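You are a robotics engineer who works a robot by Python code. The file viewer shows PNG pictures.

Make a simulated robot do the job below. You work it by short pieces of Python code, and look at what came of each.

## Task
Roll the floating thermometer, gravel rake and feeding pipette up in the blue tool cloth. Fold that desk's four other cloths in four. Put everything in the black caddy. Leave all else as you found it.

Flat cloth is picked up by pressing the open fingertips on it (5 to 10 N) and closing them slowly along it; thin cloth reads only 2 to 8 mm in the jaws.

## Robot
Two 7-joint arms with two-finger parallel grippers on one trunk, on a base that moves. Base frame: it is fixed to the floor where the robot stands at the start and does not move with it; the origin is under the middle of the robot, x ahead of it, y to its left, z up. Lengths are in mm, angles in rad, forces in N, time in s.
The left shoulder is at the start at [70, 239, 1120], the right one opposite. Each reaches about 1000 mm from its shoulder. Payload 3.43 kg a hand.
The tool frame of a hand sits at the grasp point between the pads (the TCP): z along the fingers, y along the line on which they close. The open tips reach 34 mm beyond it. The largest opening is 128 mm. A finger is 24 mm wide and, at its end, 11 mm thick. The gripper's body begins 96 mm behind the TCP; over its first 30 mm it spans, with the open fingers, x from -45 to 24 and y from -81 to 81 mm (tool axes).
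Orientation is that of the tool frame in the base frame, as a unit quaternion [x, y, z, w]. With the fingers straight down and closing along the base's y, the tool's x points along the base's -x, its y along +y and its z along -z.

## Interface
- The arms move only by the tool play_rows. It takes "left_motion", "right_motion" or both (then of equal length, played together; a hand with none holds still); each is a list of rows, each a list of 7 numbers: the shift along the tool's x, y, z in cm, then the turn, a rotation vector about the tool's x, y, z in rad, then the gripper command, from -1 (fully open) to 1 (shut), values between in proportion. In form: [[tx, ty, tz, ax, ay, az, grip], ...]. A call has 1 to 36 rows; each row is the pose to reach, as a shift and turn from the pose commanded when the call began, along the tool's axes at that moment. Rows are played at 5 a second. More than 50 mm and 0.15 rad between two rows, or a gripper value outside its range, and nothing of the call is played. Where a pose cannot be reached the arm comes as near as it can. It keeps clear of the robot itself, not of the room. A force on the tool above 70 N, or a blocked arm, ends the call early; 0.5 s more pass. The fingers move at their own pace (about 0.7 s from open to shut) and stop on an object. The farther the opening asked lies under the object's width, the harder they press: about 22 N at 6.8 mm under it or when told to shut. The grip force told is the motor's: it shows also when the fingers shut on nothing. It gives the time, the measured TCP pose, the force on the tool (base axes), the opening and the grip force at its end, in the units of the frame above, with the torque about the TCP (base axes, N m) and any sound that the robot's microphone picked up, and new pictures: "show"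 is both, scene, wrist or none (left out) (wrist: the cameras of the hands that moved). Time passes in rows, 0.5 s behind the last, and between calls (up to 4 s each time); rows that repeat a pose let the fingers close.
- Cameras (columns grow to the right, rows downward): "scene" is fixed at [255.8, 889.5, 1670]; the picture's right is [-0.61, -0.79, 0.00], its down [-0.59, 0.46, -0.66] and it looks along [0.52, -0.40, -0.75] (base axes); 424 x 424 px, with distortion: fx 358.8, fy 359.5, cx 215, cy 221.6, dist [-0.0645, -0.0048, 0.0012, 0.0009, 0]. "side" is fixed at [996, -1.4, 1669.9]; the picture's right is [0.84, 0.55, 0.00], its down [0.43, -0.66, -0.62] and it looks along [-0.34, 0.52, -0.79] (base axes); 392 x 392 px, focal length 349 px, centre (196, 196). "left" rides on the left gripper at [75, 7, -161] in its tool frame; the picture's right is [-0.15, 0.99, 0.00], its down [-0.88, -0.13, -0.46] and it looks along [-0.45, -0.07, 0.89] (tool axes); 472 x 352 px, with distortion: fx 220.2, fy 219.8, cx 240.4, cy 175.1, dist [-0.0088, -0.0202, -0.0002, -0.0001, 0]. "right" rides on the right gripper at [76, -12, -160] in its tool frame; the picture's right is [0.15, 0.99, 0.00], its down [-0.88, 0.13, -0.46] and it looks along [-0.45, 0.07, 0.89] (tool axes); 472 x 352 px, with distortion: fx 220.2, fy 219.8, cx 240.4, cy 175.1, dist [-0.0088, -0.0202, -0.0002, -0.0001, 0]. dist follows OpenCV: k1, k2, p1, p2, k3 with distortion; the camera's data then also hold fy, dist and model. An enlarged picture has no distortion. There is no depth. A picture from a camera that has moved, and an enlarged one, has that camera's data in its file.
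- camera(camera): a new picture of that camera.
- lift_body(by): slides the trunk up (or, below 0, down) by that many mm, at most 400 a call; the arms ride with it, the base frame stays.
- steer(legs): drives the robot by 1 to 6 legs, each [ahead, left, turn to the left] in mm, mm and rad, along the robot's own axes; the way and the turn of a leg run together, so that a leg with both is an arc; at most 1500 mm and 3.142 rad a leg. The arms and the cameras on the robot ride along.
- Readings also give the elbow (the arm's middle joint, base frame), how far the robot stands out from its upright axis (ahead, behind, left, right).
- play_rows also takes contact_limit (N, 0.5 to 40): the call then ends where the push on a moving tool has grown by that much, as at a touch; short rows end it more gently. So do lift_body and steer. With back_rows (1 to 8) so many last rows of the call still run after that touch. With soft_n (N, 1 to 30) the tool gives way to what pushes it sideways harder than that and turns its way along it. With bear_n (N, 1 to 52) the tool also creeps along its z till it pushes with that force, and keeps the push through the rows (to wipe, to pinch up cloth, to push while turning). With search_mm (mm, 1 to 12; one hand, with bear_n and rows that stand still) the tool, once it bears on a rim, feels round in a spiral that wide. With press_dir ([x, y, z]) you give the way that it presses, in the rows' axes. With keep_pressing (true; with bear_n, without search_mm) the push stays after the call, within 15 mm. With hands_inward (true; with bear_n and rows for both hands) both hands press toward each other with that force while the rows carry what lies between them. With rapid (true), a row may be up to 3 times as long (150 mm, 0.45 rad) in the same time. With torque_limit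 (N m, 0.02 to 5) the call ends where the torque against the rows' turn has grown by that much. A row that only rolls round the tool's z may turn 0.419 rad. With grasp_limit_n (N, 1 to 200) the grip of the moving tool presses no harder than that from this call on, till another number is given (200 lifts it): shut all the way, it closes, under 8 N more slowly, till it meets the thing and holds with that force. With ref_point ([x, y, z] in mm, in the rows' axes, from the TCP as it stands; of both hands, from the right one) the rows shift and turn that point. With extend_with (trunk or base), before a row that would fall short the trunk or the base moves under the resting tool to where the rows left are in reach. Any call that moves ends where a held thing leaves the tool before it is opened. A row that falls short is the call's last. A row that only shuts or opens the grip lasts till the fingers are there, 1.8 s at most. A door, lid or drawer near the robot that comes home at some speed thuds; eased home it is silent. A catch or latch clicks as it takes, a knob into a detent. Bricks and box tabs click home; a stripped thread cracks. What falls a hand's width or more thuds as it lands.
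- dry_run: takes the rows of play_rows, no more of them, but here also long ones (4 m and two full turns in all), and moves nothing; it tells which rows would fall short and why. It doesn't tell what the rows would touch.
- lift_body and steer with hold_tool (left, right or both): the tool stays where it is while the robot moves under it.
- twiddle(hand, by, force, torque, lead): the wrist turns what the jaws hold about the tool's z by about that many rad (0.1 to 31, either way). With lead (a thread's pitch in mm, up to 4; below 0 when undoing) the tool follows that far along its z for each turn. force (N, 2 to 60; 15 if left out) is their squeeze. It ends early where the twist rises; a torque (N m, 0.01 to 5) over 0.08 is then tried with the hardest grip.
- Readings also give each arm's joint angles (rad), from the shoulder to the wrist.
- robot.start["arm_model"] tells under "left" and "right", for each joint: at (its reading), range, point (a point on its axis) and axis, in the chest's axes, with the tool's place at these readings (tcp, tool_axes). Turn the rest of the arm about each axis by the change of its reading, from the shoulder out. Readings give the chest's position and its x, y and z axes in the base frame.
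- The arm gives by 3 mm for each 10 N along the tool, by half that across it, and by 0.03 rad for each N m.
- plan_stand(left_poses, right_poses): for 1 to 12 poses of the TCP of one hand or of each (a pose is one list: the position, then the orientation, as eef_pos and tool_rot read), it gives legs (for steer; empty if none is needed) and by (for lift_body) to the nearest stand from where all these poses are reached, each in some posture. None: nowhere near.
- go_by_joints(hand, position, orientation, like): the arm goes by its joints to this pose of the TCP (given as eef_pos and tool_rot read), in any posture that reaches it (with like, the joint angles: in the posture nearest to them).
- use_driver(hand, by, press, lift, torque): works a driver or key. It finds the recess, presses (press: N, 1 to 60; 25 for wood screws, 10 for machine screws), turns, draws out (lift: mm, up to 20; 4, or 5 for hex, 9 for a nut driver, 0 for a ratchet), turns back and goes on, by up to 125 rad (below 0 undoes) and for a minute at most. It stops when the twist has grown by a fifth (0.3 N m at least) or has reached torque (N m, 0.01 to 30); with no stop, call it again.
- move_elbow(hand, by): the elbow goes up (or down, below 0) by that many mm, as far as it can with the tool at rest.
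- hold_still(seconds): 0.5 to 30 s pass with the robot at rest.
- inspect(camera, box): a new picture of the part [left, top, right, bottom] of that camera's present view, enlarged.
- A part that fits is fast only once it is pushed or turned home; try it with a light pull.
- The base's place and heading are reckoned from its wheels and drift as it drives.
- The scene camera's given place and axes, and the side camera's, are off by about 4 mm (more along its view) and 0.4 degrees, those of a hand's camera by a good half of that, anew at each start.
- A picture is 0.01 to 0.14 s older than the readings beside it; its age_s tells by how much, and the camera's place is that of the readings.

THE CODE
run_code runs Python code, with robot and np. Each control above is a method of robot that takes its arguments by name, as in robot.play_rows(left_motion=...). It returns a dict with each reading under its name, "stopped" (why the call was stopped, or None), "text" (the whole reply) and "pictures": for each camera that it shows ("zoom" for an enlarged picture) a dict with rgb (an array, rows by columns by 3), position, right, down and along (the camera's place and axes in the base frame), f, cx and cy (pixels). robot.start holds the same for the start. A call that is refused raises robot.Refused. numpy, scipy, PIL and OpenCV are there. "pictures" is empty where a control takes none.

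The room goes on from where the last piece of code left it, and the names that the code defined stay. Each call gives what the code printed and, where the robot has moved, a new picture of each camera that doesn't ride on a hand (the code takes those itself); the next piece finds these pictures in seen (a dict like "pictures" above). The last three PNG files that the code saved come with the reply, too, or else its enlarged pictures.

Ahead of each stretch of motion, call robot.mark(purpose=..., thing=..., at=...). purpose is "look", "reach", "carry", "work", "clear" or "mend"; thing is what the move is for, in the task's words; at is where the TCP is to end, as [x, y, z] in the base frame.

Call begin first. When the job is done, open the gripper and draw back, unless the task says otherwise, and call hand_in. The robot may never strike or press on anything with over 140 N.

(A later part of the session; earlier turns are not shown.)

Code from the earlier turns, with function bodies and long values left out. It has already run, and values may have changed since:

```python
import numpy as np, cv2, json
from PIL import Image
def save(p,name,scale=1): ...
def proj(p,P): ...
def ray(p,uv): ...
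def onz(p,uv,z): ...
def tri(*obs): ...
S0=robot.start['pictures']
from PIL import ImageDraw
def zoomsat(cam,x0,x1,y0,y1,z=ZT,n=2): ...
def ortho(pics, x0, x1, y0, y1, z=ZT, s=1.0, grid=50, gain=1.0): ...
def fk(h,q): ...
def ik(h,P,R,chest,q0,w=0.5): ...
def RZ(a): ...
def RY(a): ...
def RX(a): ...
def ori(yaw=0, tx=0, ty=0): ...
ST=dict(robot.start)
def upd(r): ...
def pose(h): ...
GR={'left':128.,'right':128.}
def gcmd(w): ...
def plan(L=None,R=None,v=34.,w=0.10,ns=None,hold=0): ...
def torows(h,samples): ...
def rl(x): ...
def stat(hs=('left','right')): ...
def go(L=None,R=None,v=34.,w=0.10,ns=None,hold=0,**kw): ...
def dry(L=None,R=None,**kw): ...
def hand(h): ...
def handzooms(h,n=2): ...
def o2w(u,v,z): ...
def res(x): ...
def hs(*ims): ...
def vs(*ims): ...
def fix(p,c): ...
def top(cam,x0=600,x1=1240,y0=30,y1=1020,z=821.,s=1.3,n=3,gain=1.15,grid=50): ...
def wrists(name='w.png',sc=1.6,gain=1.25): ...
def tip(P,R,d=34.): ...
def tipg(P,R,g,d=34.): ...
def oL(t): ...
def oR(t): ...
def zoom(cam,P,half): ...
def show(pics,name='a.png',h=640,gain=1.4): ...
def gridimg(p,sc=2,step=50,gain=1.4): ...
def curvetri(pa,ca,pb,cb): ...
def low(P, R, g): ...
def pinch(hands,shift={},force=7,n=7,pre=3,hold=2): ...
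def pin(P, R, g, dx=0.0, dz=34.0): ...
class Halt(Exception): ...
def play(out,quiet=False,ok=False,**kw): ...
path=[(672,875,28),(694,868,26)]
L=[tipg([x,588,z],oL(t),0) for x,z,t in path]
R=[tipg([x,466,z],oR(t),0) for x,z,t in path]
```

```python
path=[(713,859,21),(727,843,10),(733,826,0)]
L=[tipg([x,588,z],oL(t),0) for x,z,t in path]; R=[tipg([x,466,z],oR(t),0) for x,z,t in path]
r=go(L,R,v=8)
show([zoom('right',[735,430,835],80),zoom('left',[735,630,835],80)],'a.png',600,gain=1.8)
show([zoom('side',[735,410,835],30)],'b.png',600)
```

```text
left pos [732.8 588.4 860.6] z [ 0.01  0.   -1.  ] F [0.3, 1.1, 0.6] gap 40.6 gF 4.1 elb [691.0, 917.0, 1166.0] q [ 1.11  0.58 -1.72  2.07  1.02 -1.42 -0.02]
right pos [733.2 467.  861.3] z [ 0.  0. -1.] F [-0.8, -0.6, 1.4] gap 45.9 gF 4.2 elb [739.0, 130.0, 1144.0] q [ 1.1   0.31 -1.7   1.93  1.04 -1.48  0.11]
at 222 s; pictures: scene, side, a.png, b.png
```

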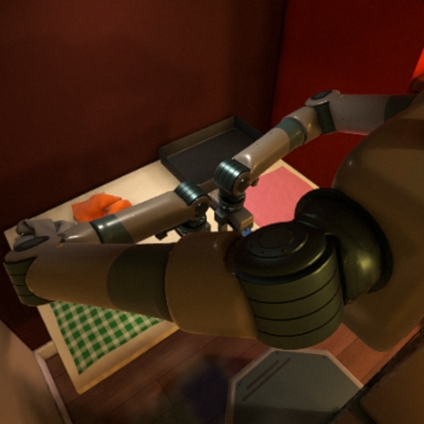

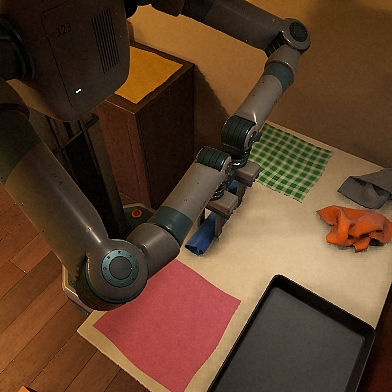

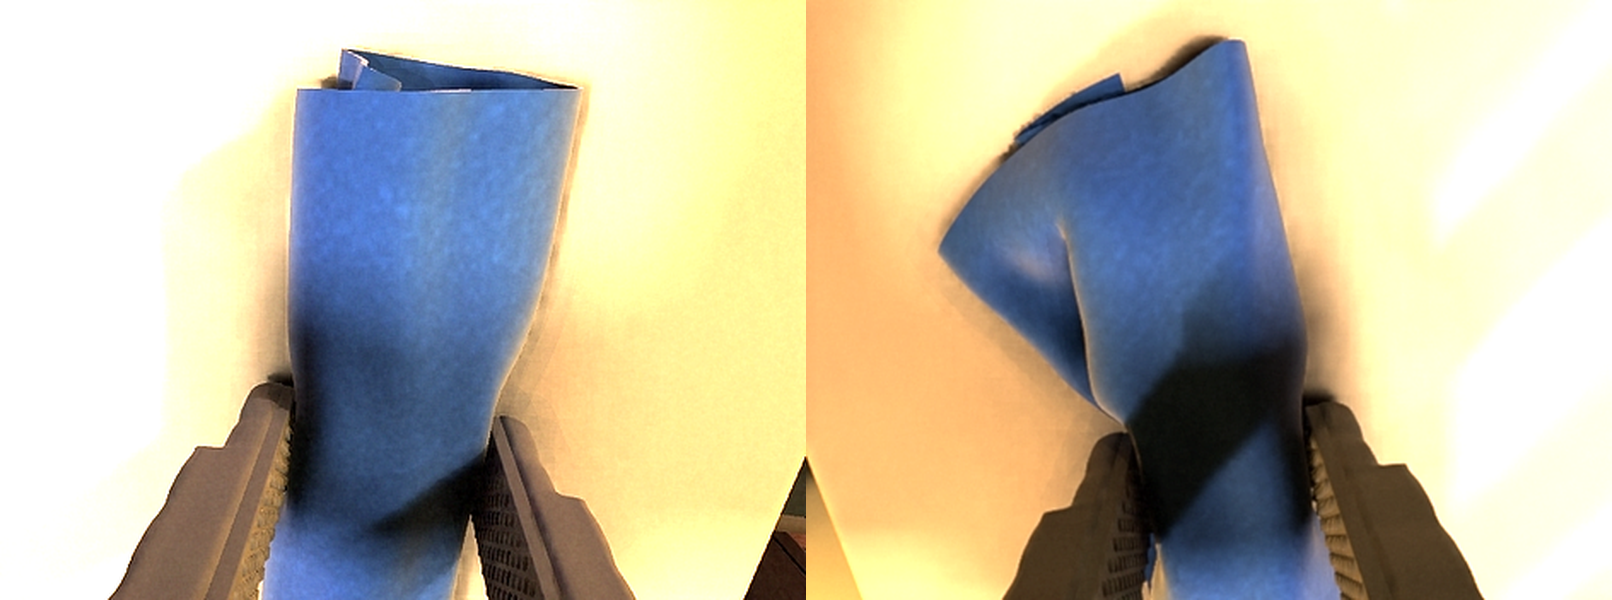

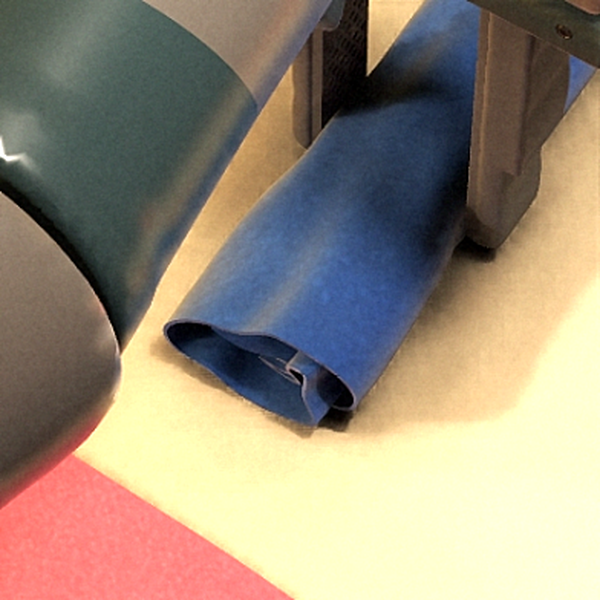

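```python
robot.mark(purpose='clear',thing='the roll',at=[745,560,930])
r=go([tipg([733,588,826],oL(0),62),tipg([735,585,890],oL(0),62)],[tipg([733,466,826],oR(0),66),tipg([735,455,890],oR(0),66)],ns=[2,3],grasp_limit_n=200)
HRz=handzooms('right'); HLz=handzooms('left'); hs(ortho(HLz,640,840,480,740,835,2.8,gain=1.3),ortho(HRz,640,840,340,600,835,2.8,gain=1.3)).save('a.png')
ortho(HRz,600,960,30,390,821,2.2,gain=1.1).save('b.png')
ch=np.array(ST['chest position'],float)
for h,y,o in (('left',326,oL),('right',88,oR)):
    q=np.array(ST[h+'_joint angles'])
    for P,t in [([775,y,821],0),([850,y,960],0),([880,y,945],-10),([760,y,850],-35),([710,y,830],-45)]:
        p,R_=tip(P,o(t)); q,e,el=ik(h,p,R_,ch,q); print(h,P,np.round(q,2),round(e,1),np.round(el))
dry([tip([775,326,821],oL(0)),tip([880,326,945],oL(-10)),tip([710,326,830],oL(-45))],[tip([775,88,821],oR(0)),tip([880,88,945],oR(-10)),tip([710,88,830],oR(-45))]);
```

```text
left pos [735.2 585.  923. ] z [-0.01 -0.   -1.  ] F [0.0, 0.6, -0.4] gap 61.4 gF 0.1 elb [704.0, 920.0, 1198.0] q [ 1.19  0.59 -1.66  2.15  1.15 -1.5   0.  ]
right pos [734.6 454.3 922.3] z [ 0.  0. -1.] F [0.0, 0.3, -1.1] gap 66.0 gF 0.0 elb [751.0, 116.0, 1176.0] q [ 1.18  0.34 -1.64  2.04  1.14 -1.56  0.15]
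left [775, 326, 821] [ 1.1  -0.02 -1.67  1.5   1.11 -1.46  0.  ] 0.0 [ 746.  659. 1144.]
left [850, 326, 960] [ 1.3  -0.03 -1.51  1.44  1.3  -1.6  -0.12] 0.0 [ 779.  657. 1230.]
left [880, 326, 945] [ 1.3  -0.02 -1.57  1.48  1.13 -1.54 -0.06] 0.0 [ 779.  659. 1228.]
left [760, 326, 850] [ 1.07 -0.08 -1.91  1.85  0.47 -1.74  0.46] 0.0 [ 733.  634. 1127.]
left [710, 326, 830] [ 0.97 -0.17 -2.08  1.86  0.26 -1.9   0.6 ] 0.0 [ 703.  601. 1092.]
right [775, 88, 821] [ 1.12  1.08 -1.7   1.93  1.17 -1.17 -0.63] 0.0 [ 571. -141. 1234.]
right [850, 88, 960] [ 1.36  1.05 -1.58  1.86  1.41 -1.42 -0.75] 0.0 [ 601. -134. 1286.]
right [880, 88, 945] [ 1.31  1.07 -1.58  1.9   1.24 -1.28 -0.69] 0.0 [ 591. -139. 1277.]
right [760, 88, 850] [ 0.8   1.29 -1.66  2.3   0.13 -1.01 -0.05] 0.0 [ 473. -180. 1230.]
right [710, 88, 830] [ 0.57  1.29 -1.71  2.31 -0.4  -1.07  0.24] 0.0 [ 442. -182. 1210.]
dry 25 every row is in reach
at 223 s; pictures: scene, side, a.png, b.png
```

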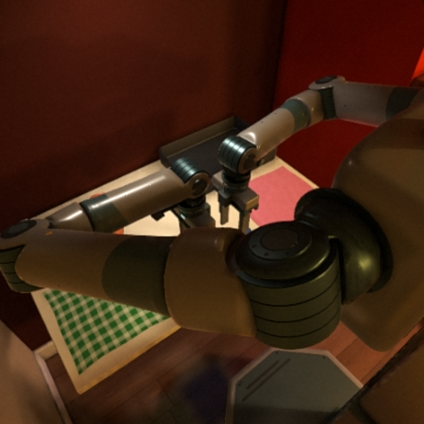

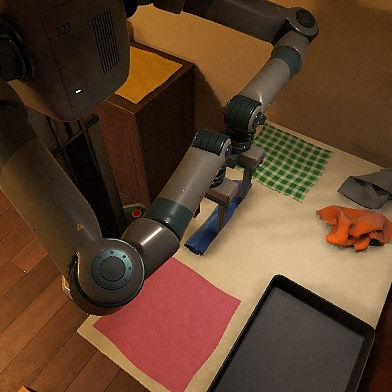

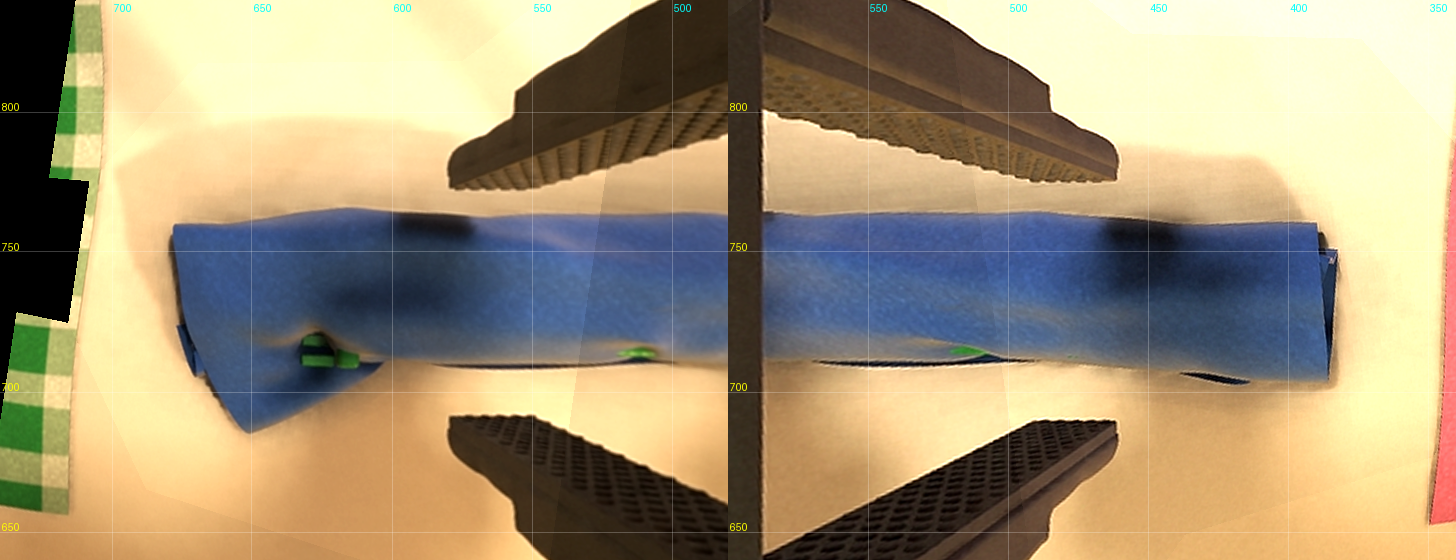

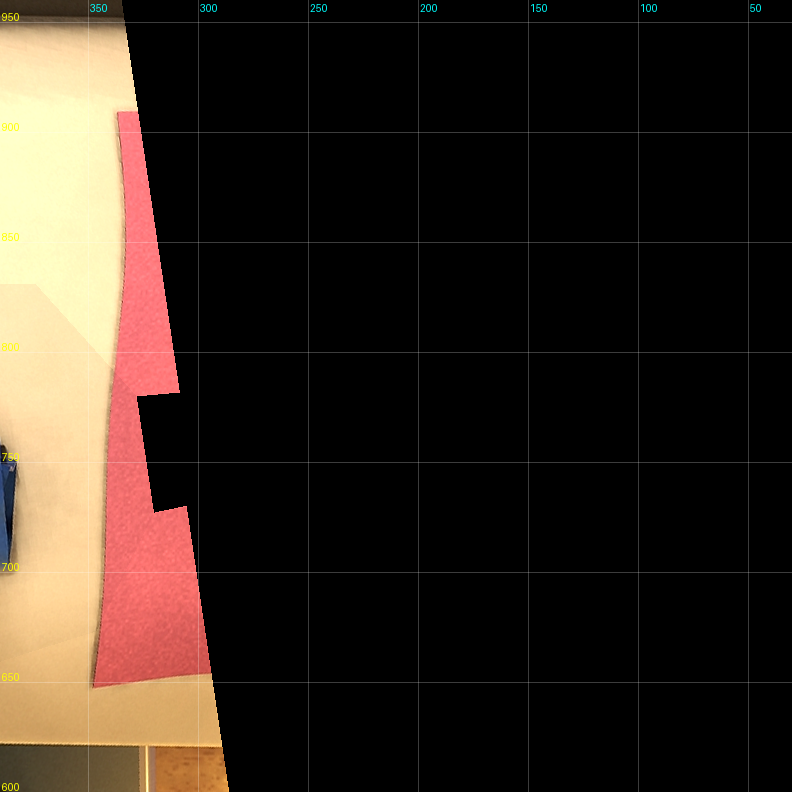

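```python
show([zoom('left',[715,622,835],30),zoom('left',[715,520,835],25),zoom('right',[715,515,835],25)],'a.png',480,gain=1.7)
show([zoom('side',[730,400,835],18),zoom('right',[720,440,835],40)],'b.png',600,gain=1.6)
```

```text
at 223 s; pictures: a.png, b.png
```

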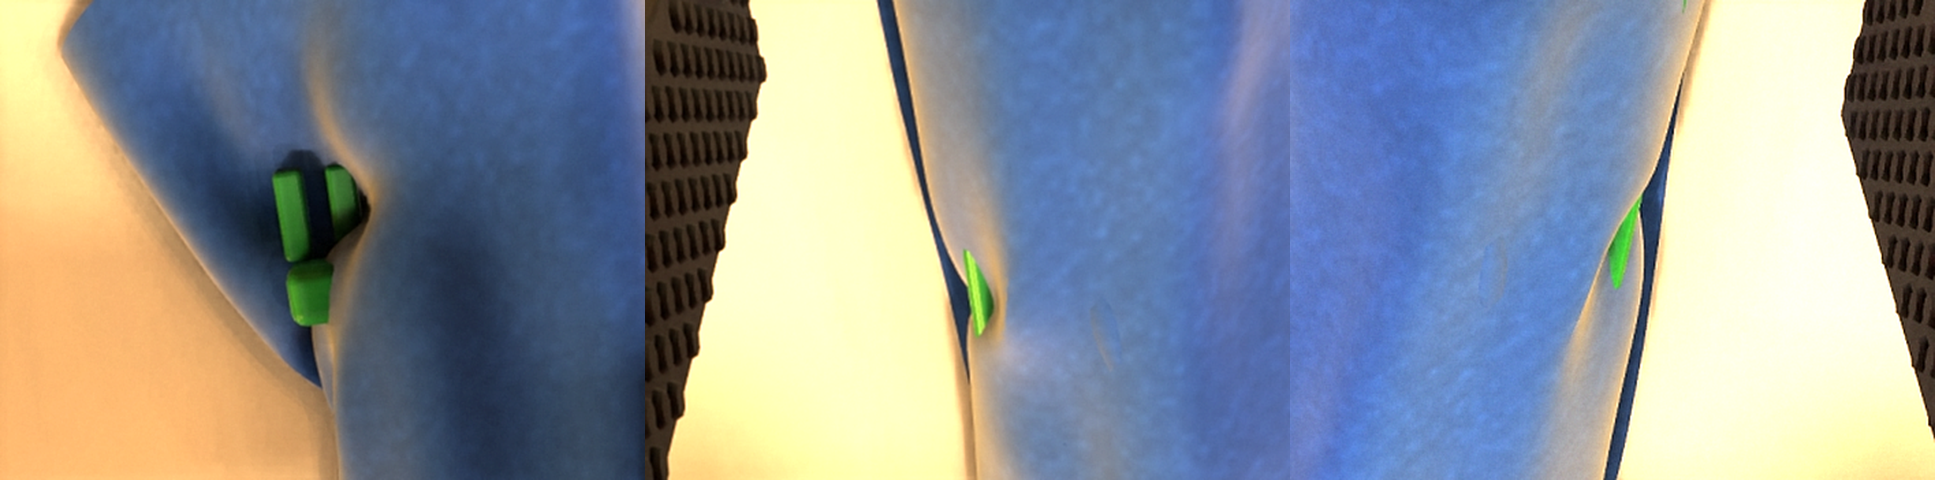

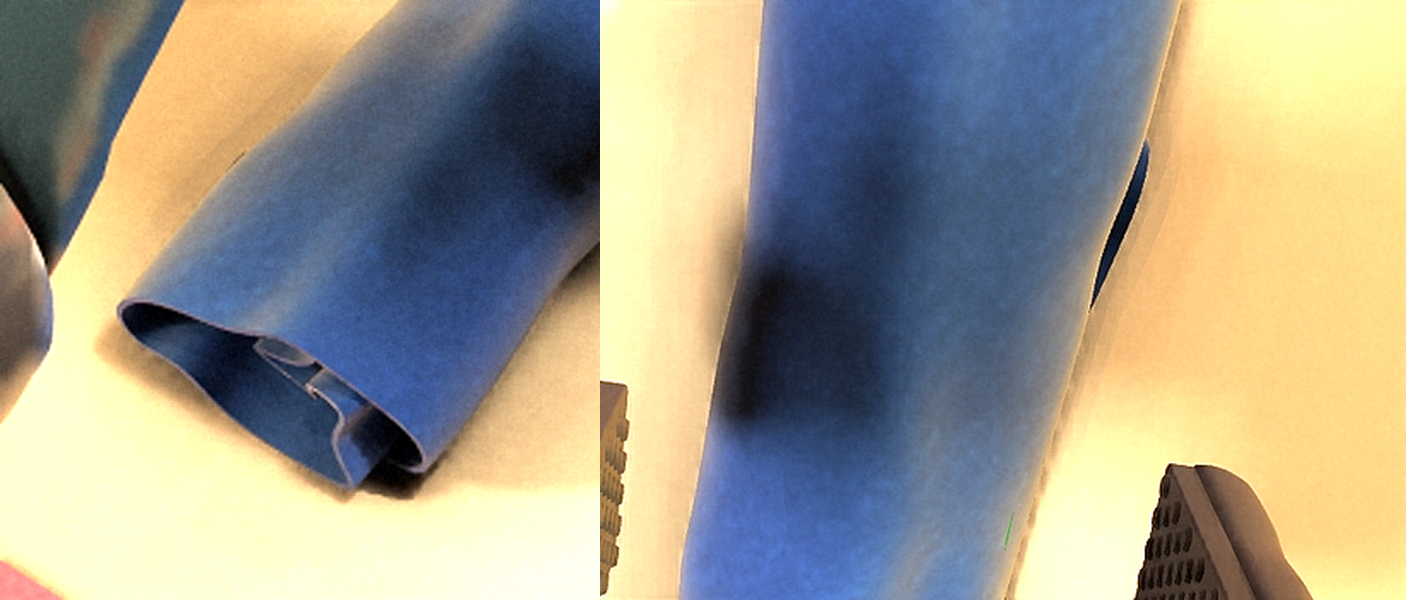

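```python
p=fix(S0['scene'],'scene'); im=Image.fromarray(np.clip(p['rgb']*1.8,0,255).astype(np.uint8)).resize((1272,1272),Image.LANCZOS); d=ImageDraw.Draw(im)
for x,y,c in [(690,-175,'cyan'),(1245,-175,'cyan'),(600,-200,'white')]:
    for z in range(0,1400,100):
        u,v=proj(p,[x,y,z])[0]*3; d.ellipse([u-3,v-3,u+3,v+3],fill=c); d.text((u+5,v),str(z),fill=c)
im.crop((700,0,1272,1000)).save('a.png')
```

```text
at 223 s; pictures: a.png
```

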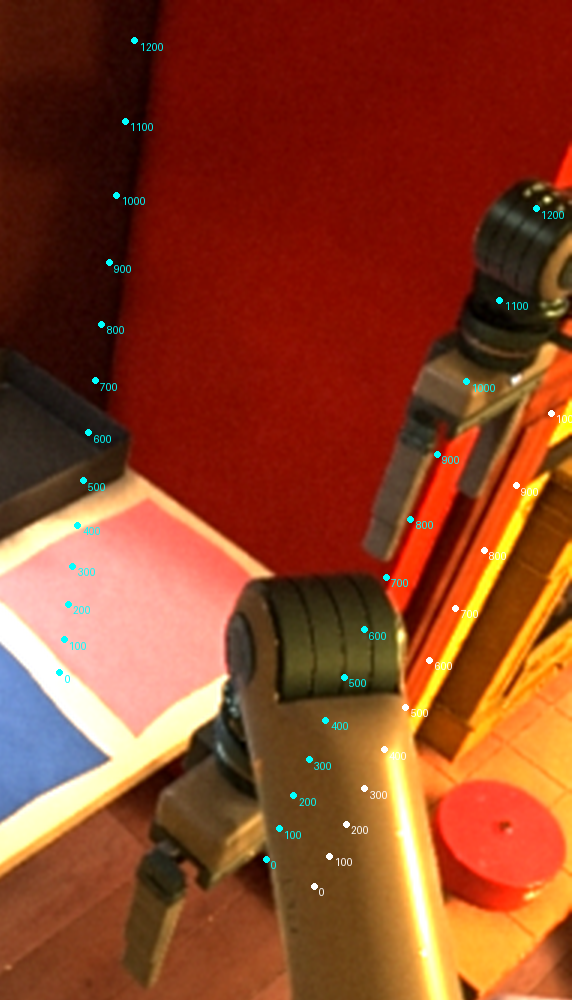

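```python
YW=-1.6
robot.mark(purpose='reach',thing='pink cloth',at=[775,206,857])
L=[tipg([760,440,900],oL(0),40),tipg([778,330,870],oL(0),30),tipg([779,325,850],oL(0),30)]
R=[tipg([760,250,900],oR(0),40),tipg([772,95,870],oR(0),30),tipg([772.5,88,850],oR(0),30)]
r=go(L,R,v=30)
HRz=handzooms('right'); HLz=handzooms('left'); hs(ortho(HLz,610,950,200,380,821,2.8,gain=1.1),ortho(HRz,610,950,40,220,821,2.8,gain=1.1)).save('a.png')
```

```text
> the right forearm leant on something, up to 54 N | hardest press of base, trunk or arm so far: 51 N
left pos [778.3 324.8 884.6] z [ 0. -0. -1.] F [0.3, 0.2, -0.4] gap 29.4 gF 0.1 elb [750.0, 657.0, 1162.0] q [ 1.15 -0.04 -1.66  1.52  1.15 -1.49 -0.01]
right pos [773.3  90.8 887.1] z [ 0.  0. -1.] F [0.1, -0.7, 0.1] gap 29.8 gF 0.1 elb [562.0, -149.0, 1250.0] q [ 1.15  1.14 -1.66  2.    1.19 -1.22 -0.59]
at 227 s; hardest press of base, trunk or arm so far: 51 N; pictures: scene, side, a.png
```

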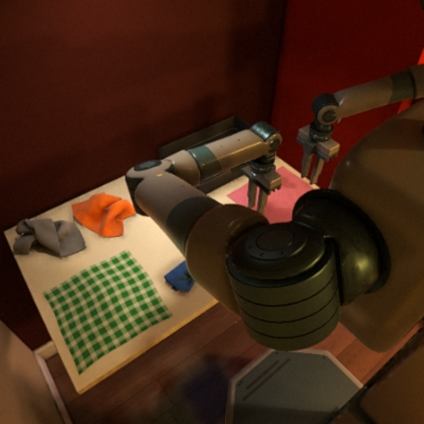

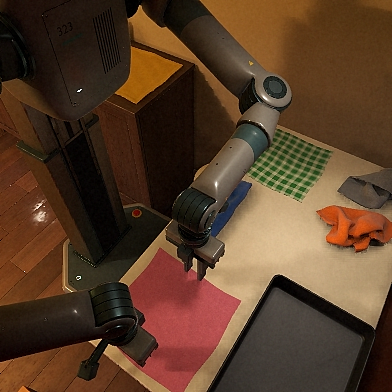

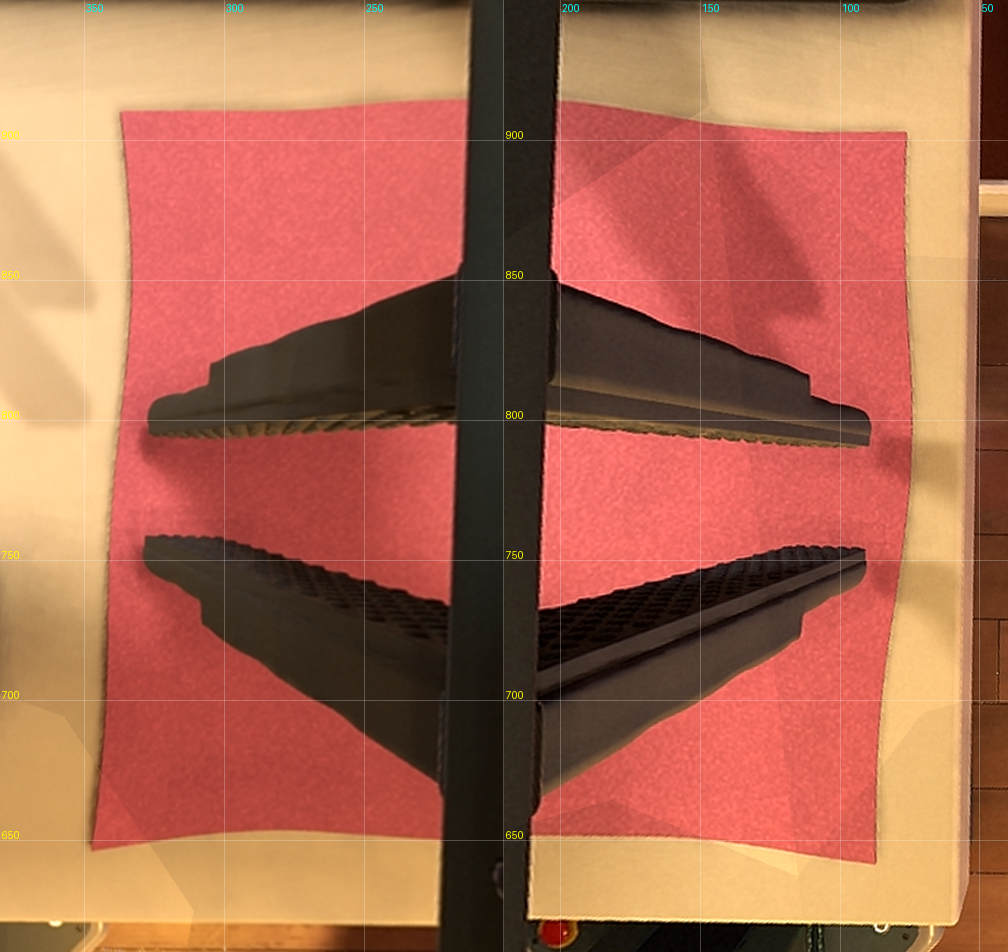

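```python
print(ST['text'])
robot.mark(purpose='mend',thing='right elbow, off the fireplace',at=[773,90,886])
r=upd(robot.move_elbow(hand='right',by=170)); print(r['text'])
show([zoom('scene',[620,-150,1200],70)],'a.png',800,gain=1.6)
```

```text
clock: 227.4
left_eef_pos: [778.3, 324.8, 884.6]
left_tool_rot: [0.718, 0.696, 0.001, 0.001]
left_ft_force: [0.3, 0.2, -0.4]
left_moment: [-0.05, 0.05, 0.0]
left_finger_gap: 29.4
left_grasp_force: 0.1
left_joint angles: [1.152, -0.045, -1.656, 1.525, 1.148, -1.494, -0.01]
left_elbow: [750.0, 657.0, 1162.0]
right_eef_pos: [773.3, 90.8, 887.1]
right_tool_rot: [-0.696, 0.718, 0.0, 0.0]
right_ft_force: [0.1, -0.7, 0.1]
right_moment: [0.08, -0.02, -0.02]
right_finger_gap: 29.8
right_grasp_force: 0.1
right_joint angles: [1.147, 1.141, -1.66, 2.002, 1.192, -1.218, -0.588]
right_elbow: [562.0, -149.0, 1250.0]
left joints allow a turn about the tool's z of: [2.967, -3.491]
right joints allow a turn about the tool's z of: [3.665, -2.443]
the right forearm leant on something, up to 54 N
trunk travel left (down, up): [-818.0, 122.0]
robot x, y, heading: [298.8, 461.5, 0.017]
stands out: [560.0, 300.0, 300.0, 690.0]
chest position: [300.2, 466.2, 1337.9]
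chest axes: [[0.9999, 0.0152, -0.0046], [-0.0152, 0.9999, -0.0027], [0.0046, 0.0027, 1.0]]
hardest press of base, trunk or arm so far: 51 N
clock: 229.4
left_eef_pos: [778.2, 321.7, 884.4]
left_tool_rot: [0.718, 0.696, 0.002, -0.001]
left_ft_force: [0.1, 0.6, -0.3]
left_moment: [-0.11, 0.02, 0.01]
left_finger_gap: 29.4
left_grasp_force: 0.1
left_joint angles: [1.155, -0.044, -1.66, 1.527, 1.152, -1.491, -0.009]
left_elbow: [750.0, 658.0, 1163.0]
right_eef_pos: [772.0, 86.6, 885.1]
right_tool_rot: [-0.695, 0.719, 0.002, -0.001]
right_ft_force: [-0.2, 0.5, -0.7]
right_moment: [-0.08, -0.03, 0.0]
right_finger_gap: 29.8
right_grasp_force: 0.0
right_joint angles: [1.782, 0.944, -2.553, 2.002, 1.299, -0.787, -0.414]
right_elbow: [638.0, -108.0, 1367.0]
right hand out of reach, approached as far as the arm can: row 1
the right forearm leant on something, up to 28 N
trunk travel left (down, up): [-818.0, 122.0]
robot x, y, heading: [298.8, 461.3, 0.017]
stands out: [560.0, 300.0, 300.0, 670.0]
chest position: [299.8, 460.6, 1337.8]
chest axes: [[0.9999, 0.0149, -0.0042], [-0.0149, 0.9999, 0.0016], [0.0042, -0.0015, 1.0]]
hardest press of base, trunk or arm so far: 51 N
at 229 s; hardest press of base, trunk or arm so far: 51 N; pictures: scene, side, a.png
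```

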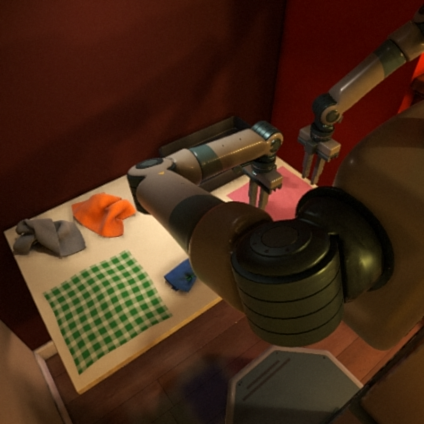

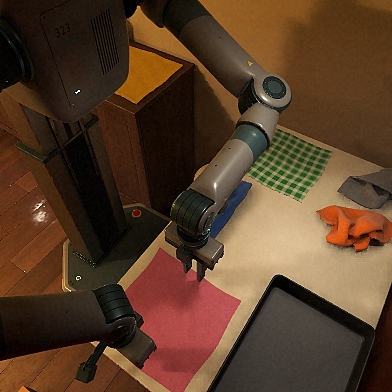

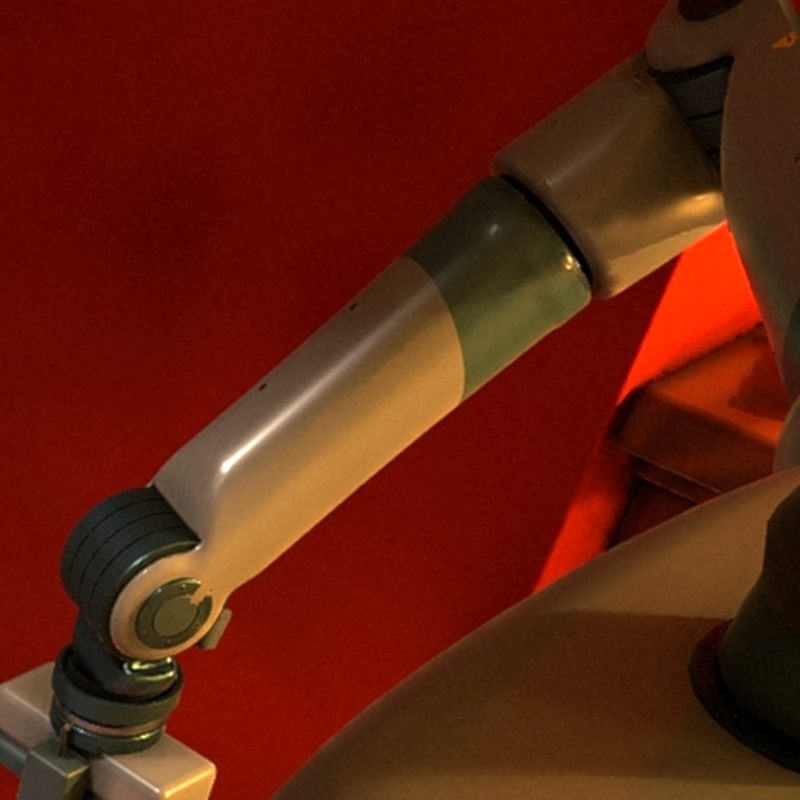

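```python
robot.mark(purpose='reach',thing='pink cloth',at=[775,206,856])
r=go([tipg([779,324,824],oL(0),30)],[tipg([773,91,824],oR(0),30)],v=12)
r=pinch(['left','right'])
robot.mark(purpose='work',thing='pink cloth, fold in half',at=[860,250,862])
r=go([tipg([778,332,860],oL(0),0),tipg([772,362,915],oL(0),0),tipg([745,368,965],oL(0),0)],[tipg([772,99,860],oR(0),0),tipg([766,129,915],oR(0),0),tipg([739,135,965],oR(0),0)],v=16)
show([zoom('side',[760,230,890],75),zoom('right',[740,150,900],110)],'a.png',640,gain=1.3)
```

```text
> hardest press of base, trunk or arm so far: 51 N
left pos [778.7 326.4 857.4] z [ 0.  0. -1.] F [0.6, 0.1, -0.3] gap 29.4 gF 0.0 elb [745.0, 660.0, 1152.0] q [ 1.13 -0.04 -1.69  1.49  1.13 -1.45 -0.03]
right pos [772.8  91.9 858. ] z [ 0. -0. -1.] F [0.3, 0.1, -0.3] gap 29.8 gF 0.0 elb [636.0, -111.0, 1331.0] q [ 1.64  0.96 -2.42  1.96  1.23 -0.83 -0.41]
  > hardest press of base, trunk or arm so far: 51 N
left pos [779.  326.5 855.6] z [ 0. -0. -1.] F [0.1, -1.0, 7.9] gap 2.2 gF 22.1 elb [744.0, 661.0, 1150.0] q [ 1.12 -0.04 -1.69  1.49  1.12 -1.44 -0.04]
right pos [772.5  92.9 855.7] z [ 0.   -0.01 -1.  ] F [-0.6, 1.1, 6.4] gap 2.5 gF 22.1 elb [638.0, -110.0, 1328.0] q [ 1.62  0.96 -2.41  1.96  1.23 -0.84 -0.41]
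  > hardest press of base, trunk or arm so far: 51 N
left pos [744.9 367.5 995.4] z [ 0.    0.01 -1.  ] F [0.6, -0.6, -1.1] gap 2.2 gF 21.7 elb [773.0, 705.0, 1216.0] q [ 1.28  0.06 -1.55  1.85  1.29 -1.66  0.17]
right pos [740.1 133.8 996.8] z [-0.  0. -1.] F [0.1, 0.9, -1.3] gap 2.5 gF 21.8 elb [588.0, -144.0, 1356.0] q [ 1.73  1.11 -2.11  2.26  1.37 -1.23 -0.36]
at 239 s; hardest press of base, trunk or arm so far: 51 N; pictures: scene, side, a.png
```

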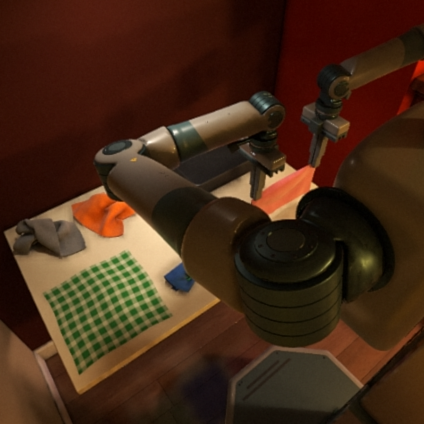

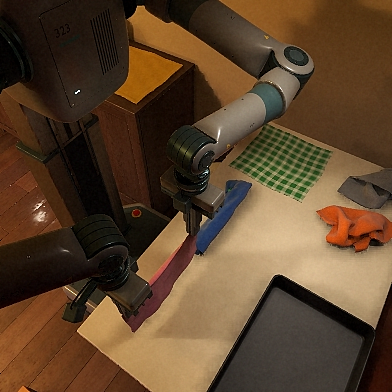

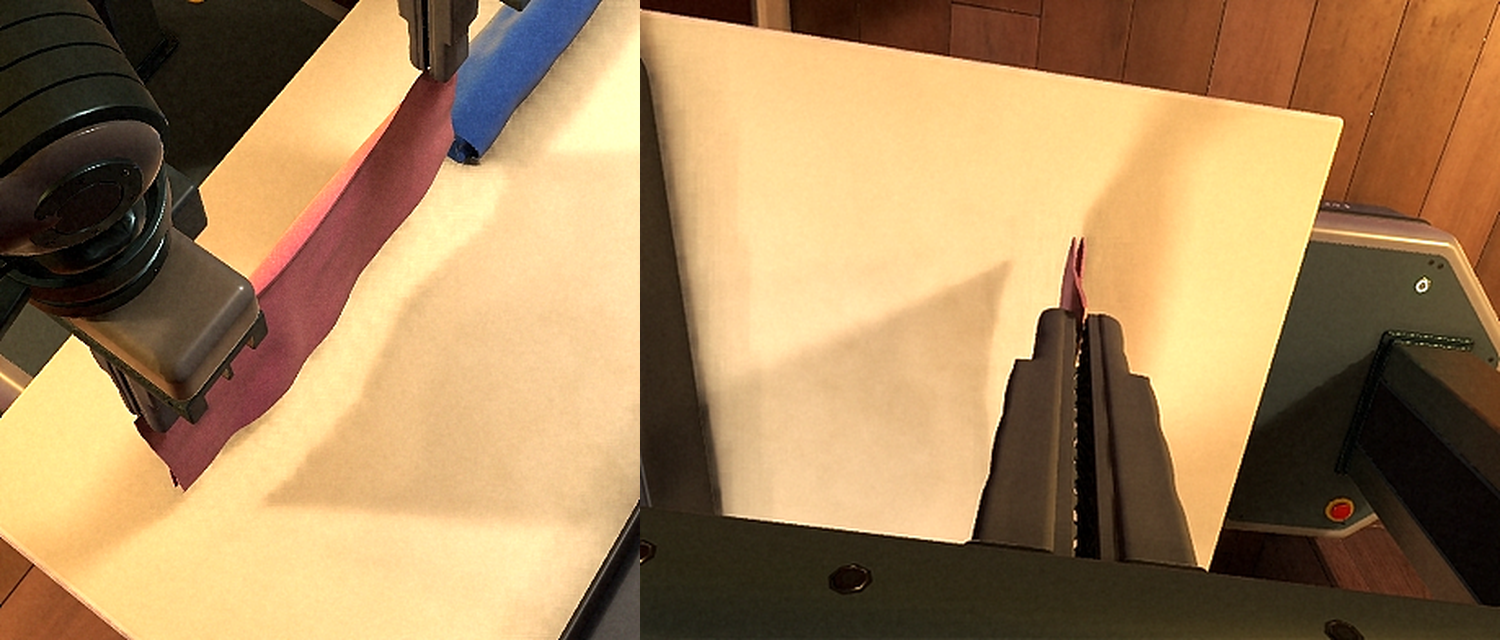

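```python
_play2=play
def play(out,quiet=False,ok=False,**kw):
    N=len(next(iter(out.values()))); nc=int(np.ceil(N/36)); edges=np.linspace(0,N,nc+1).round().astype(int)
    for a,b in zip(edges[:-1],edges[1:]):
        r=upd(robot.play_rows(**{h+'_motion':rl(torows(h,s[a:b])) for h,s in out.items()},**kw))
        extra=[x for x in r['text'].split('\n') if not any(x.startswith(k) for k in ('clock','left_','right_','trunk t','robot x','stands','chest','left joints allow','right joints allow','hardest press of base, trunk or arm so far: 51 N'))]
        bad=bool(r['stopped']) or 'out of reach' in r['text'] or 'leant' in r['text']
        for h,s in out.items():
            if not bad: GR[h]=s[b-1][2]
            else: GR[h]=0. if ST[h+'_grasp_force']>2 else float(ST[h+'_finger_gap'])
        if extra: print('  >',' | '.join(extra))
        if bad:
            stat(out.keys())
            if ok or 'contact_limit' in kw: return r
            raise Halt()
    if not quiet: stat(out.keys())
    return r
path=[(735,945,0),(752,933,0),(778,920,4),(825,875,14),(862,838,22),(874,828,24)]
L=[tipg([x+3,357,z],oL(t),0) for x,z,t in path]; R=[tipg([x-3,124,z],oR(t),0) for x,z,t in path]
dry(L,R,v=16)
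r=go(L,R,v=16)
HRz=handzooms('right'); HLz=handzooms('left'); hs(ortho(HLz,680,950,230,400,823,2.8,gain=1.1),ortho(HRz,680,950,80,250,823,2.8,gain=1.1)).save('a.png')
```

```text
dry 17 every row is in reach
left pos [890.  357.1 859.7] z [-0.41  0.01 -0.91] F [0.2, -0.4, -1.9] gap 2.2 gF 22.1 elb [735.0, 567.0, 1179.0] q [ 1.16 -0.26 -1.54  0.52  1.54 -1.6  -0.83]
right pos [884.1 124.1 859.5] z [-0.41  0.01 -0.91] F [0.6, 0.4, 0.4] gap 2.5 gF 22.2 elb [724.0, -5.0, 1267.0] q [ 1.42  0.64 -2.07  1.22  1.91 -1.32 -1.05]
at 243 s; hardest press of base, trunk or arm so far: 51 N; pictures: scene, side, a.png
```

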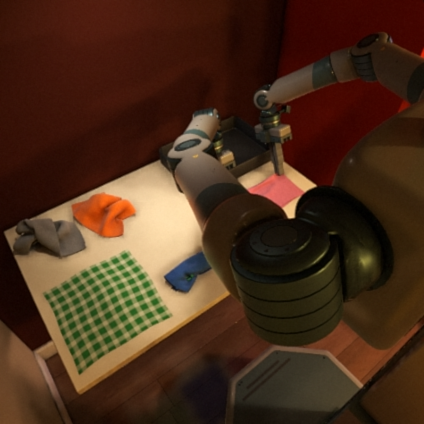

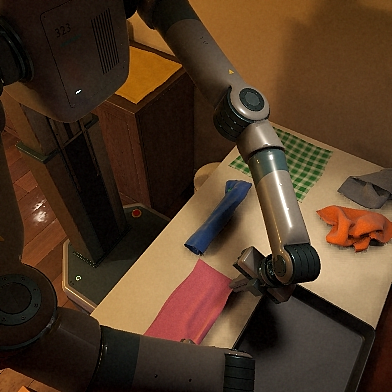

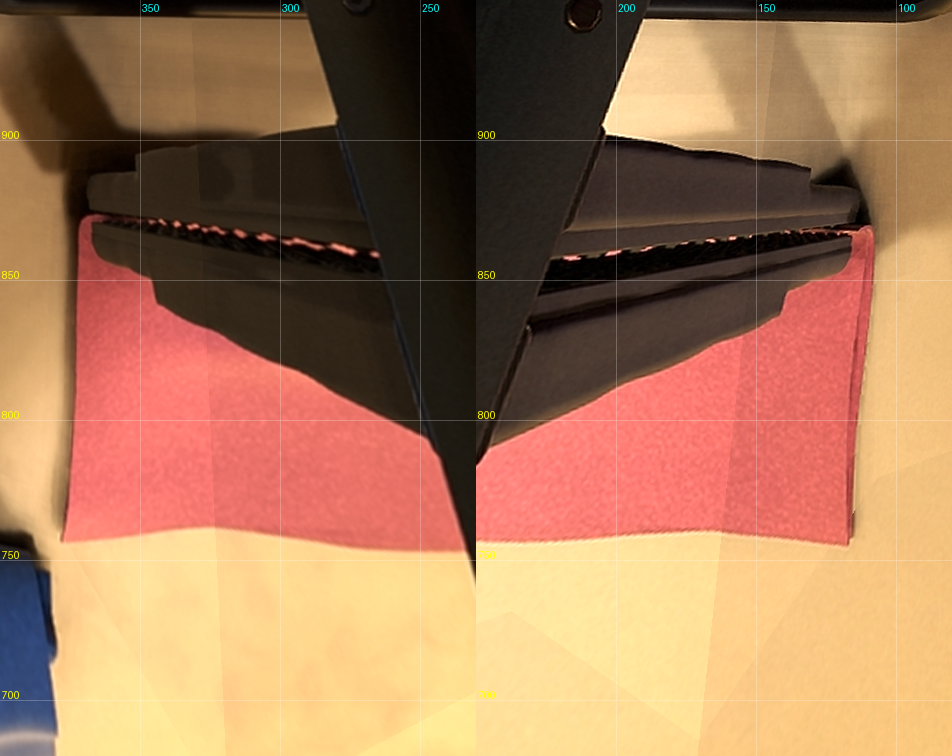

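```python
robot.mark(purpose='clear',thing='pink cloth',at=[830,245,920])
L=[tipg([887,357,830],oL(18),22),tipg([900,357,838],oL(12),22),tipg([890,365,885],oL(5),26)]
R=[tipg([881,124,830],oR(18),22),tipg([894,124,838],oR(12),22),tipg([884,130,885],oR(5),26)]
r=go(L,R,ns=[2,2,3],quiet=True)
robot.mark(purpose='reach',thing='pink cloth, middle of the strip',at=[820,245,895])
L=[tipg([830,600,960],oL(0),30)]
R=[tipg([822,243,870],ori(-1),34)]
r=go(L,R,w=0.11)
HRz=handzooms('right'); ortho(HRz,700,950,80,420,823,3,gain=1.1).save('a.png')
show([zoom('side',[820,240,825],60),zoom('scene',[820,240,825],45)],'b.png',640,gain=1.2)
```

```text
left pos [829.8 601.7 992.8] z [-0. -0. -1.] F [-0.3, 0.0, -0.2] gap 29.1 gF 0.1 elb [719.0, 923.0, 1250.0] q [ 1.33  0.6  -1.55  1.96  1.34 -1.53 -0.26]
right pos [822.  244.  904.1] z [ 0. -0. -1.] F [-2.5, -1.8, -0.8] gap 33.2 gF 0.0 elb [711.0, -32.0, 1307.0] q [ 1.52  0.72 -2.08  1.95  1.31 -1.08  1.33]
at 251 s; hardest press of base, trunk or arm so far: 51 N; pictures: scene, side, a.png, b.png
```

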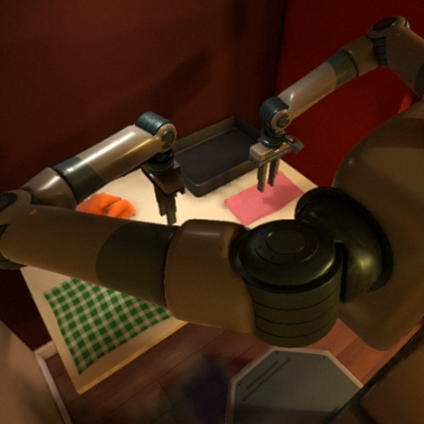

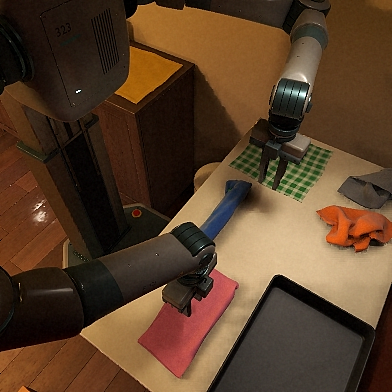

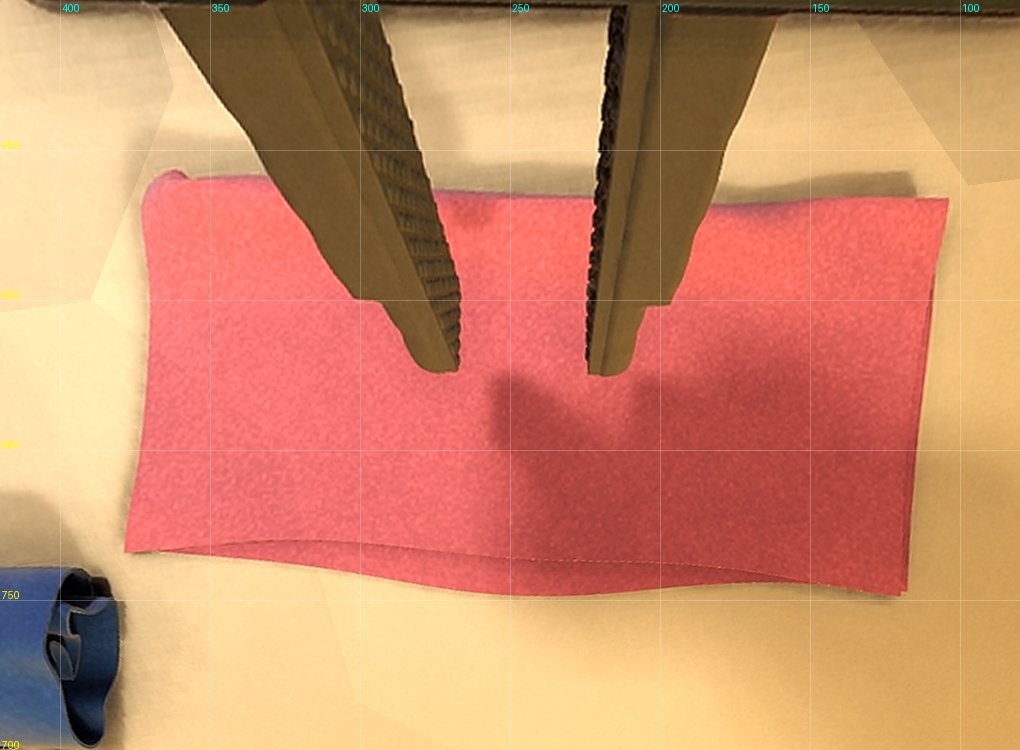

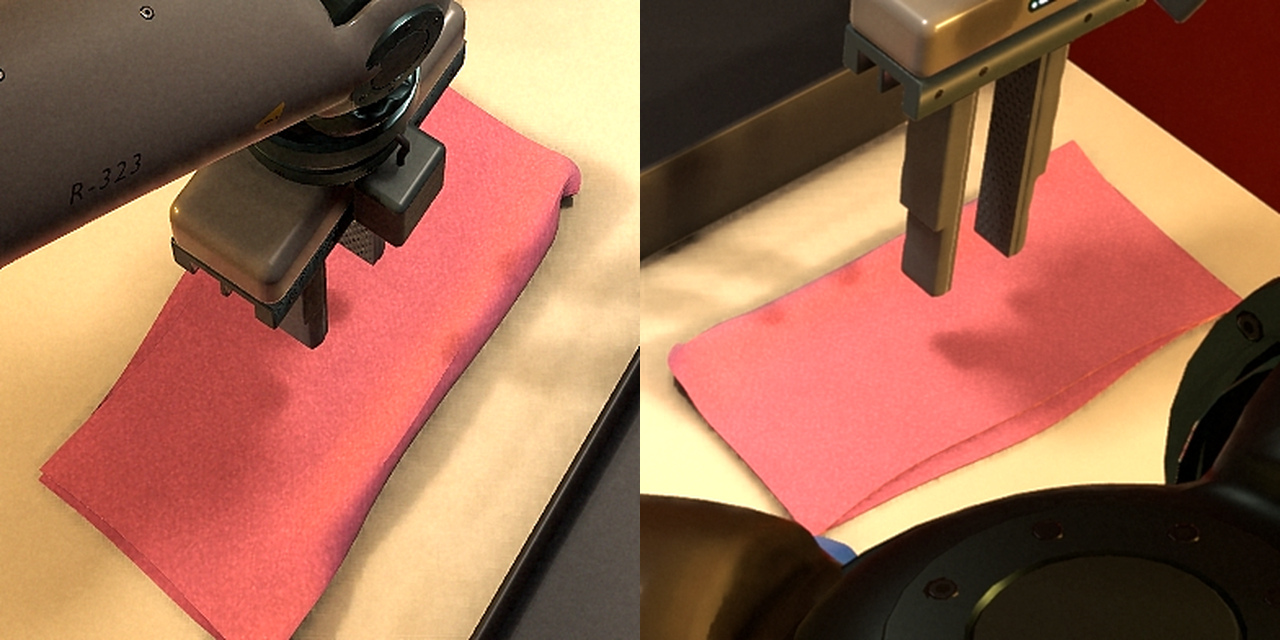

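```python
r=go(R=[tipg([821,243,826],ori(-2.4),36)],v=14,quiet=True)
r=pinch(['right'],force=8,n=8)
robot.mark(purpose='work',thing='pink cloth, fold in four',at=[825,340,862])
r=go(R=[tipg([821,243,860],ori(-2.4),0)],v=12)
show([zoom('side',[820,240,840],60),zoom('scene',[820,240,840],45),zoom('right',[820,243,850],100)],'b.png',520,gain=1.2)
```

```text
right pos [821.4 243.5 856. ] z [ 0.  0. -1.] F [-3.1, 0.8, 8.3] gap 4.0 gF 4.5 elb [715.0, -22.0, 1277.0] q [ 1.44  0.69 -2.1   1.87  1.25 -1.03  1.35]
right pos [820.7 241.9 890.8] z [-0. -0. -1.] F [-2.0, -0.9, -1.3] gap 2.2 gF 22.1 elb [710.0, -31.0, 1297.0] q [ 1.49  0.72 -2.08  1.93  1.3  -1.08  1.35]
at 261 s; hardest press of base, trunk or arm so far: 51 N; pictures: scene, side, b.png
```

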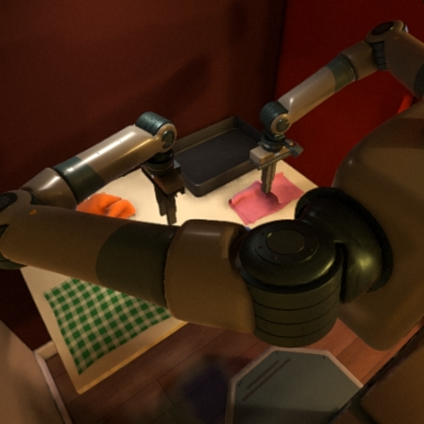

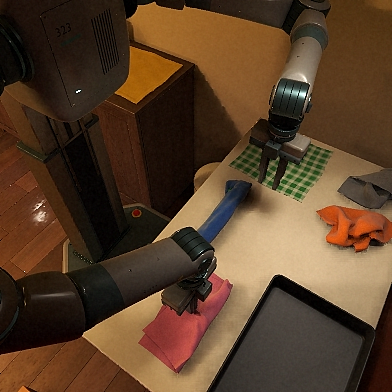

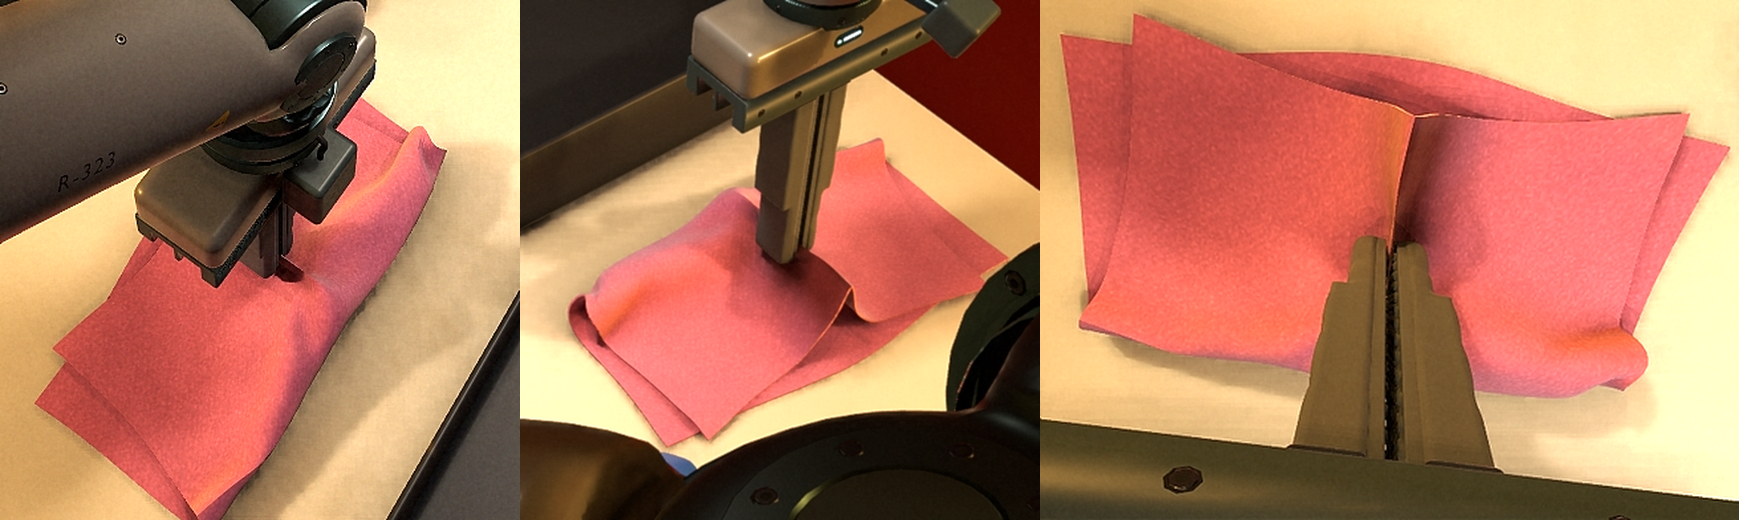

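```python
HRz=handzooms('right'); ortho(HRz,700,950,80,420,822,3,gain=1.1).save('a.png')
```

```text
at 261 s; hardest press of base, trunk or arm so far: 51 N; pictures: a.png
```

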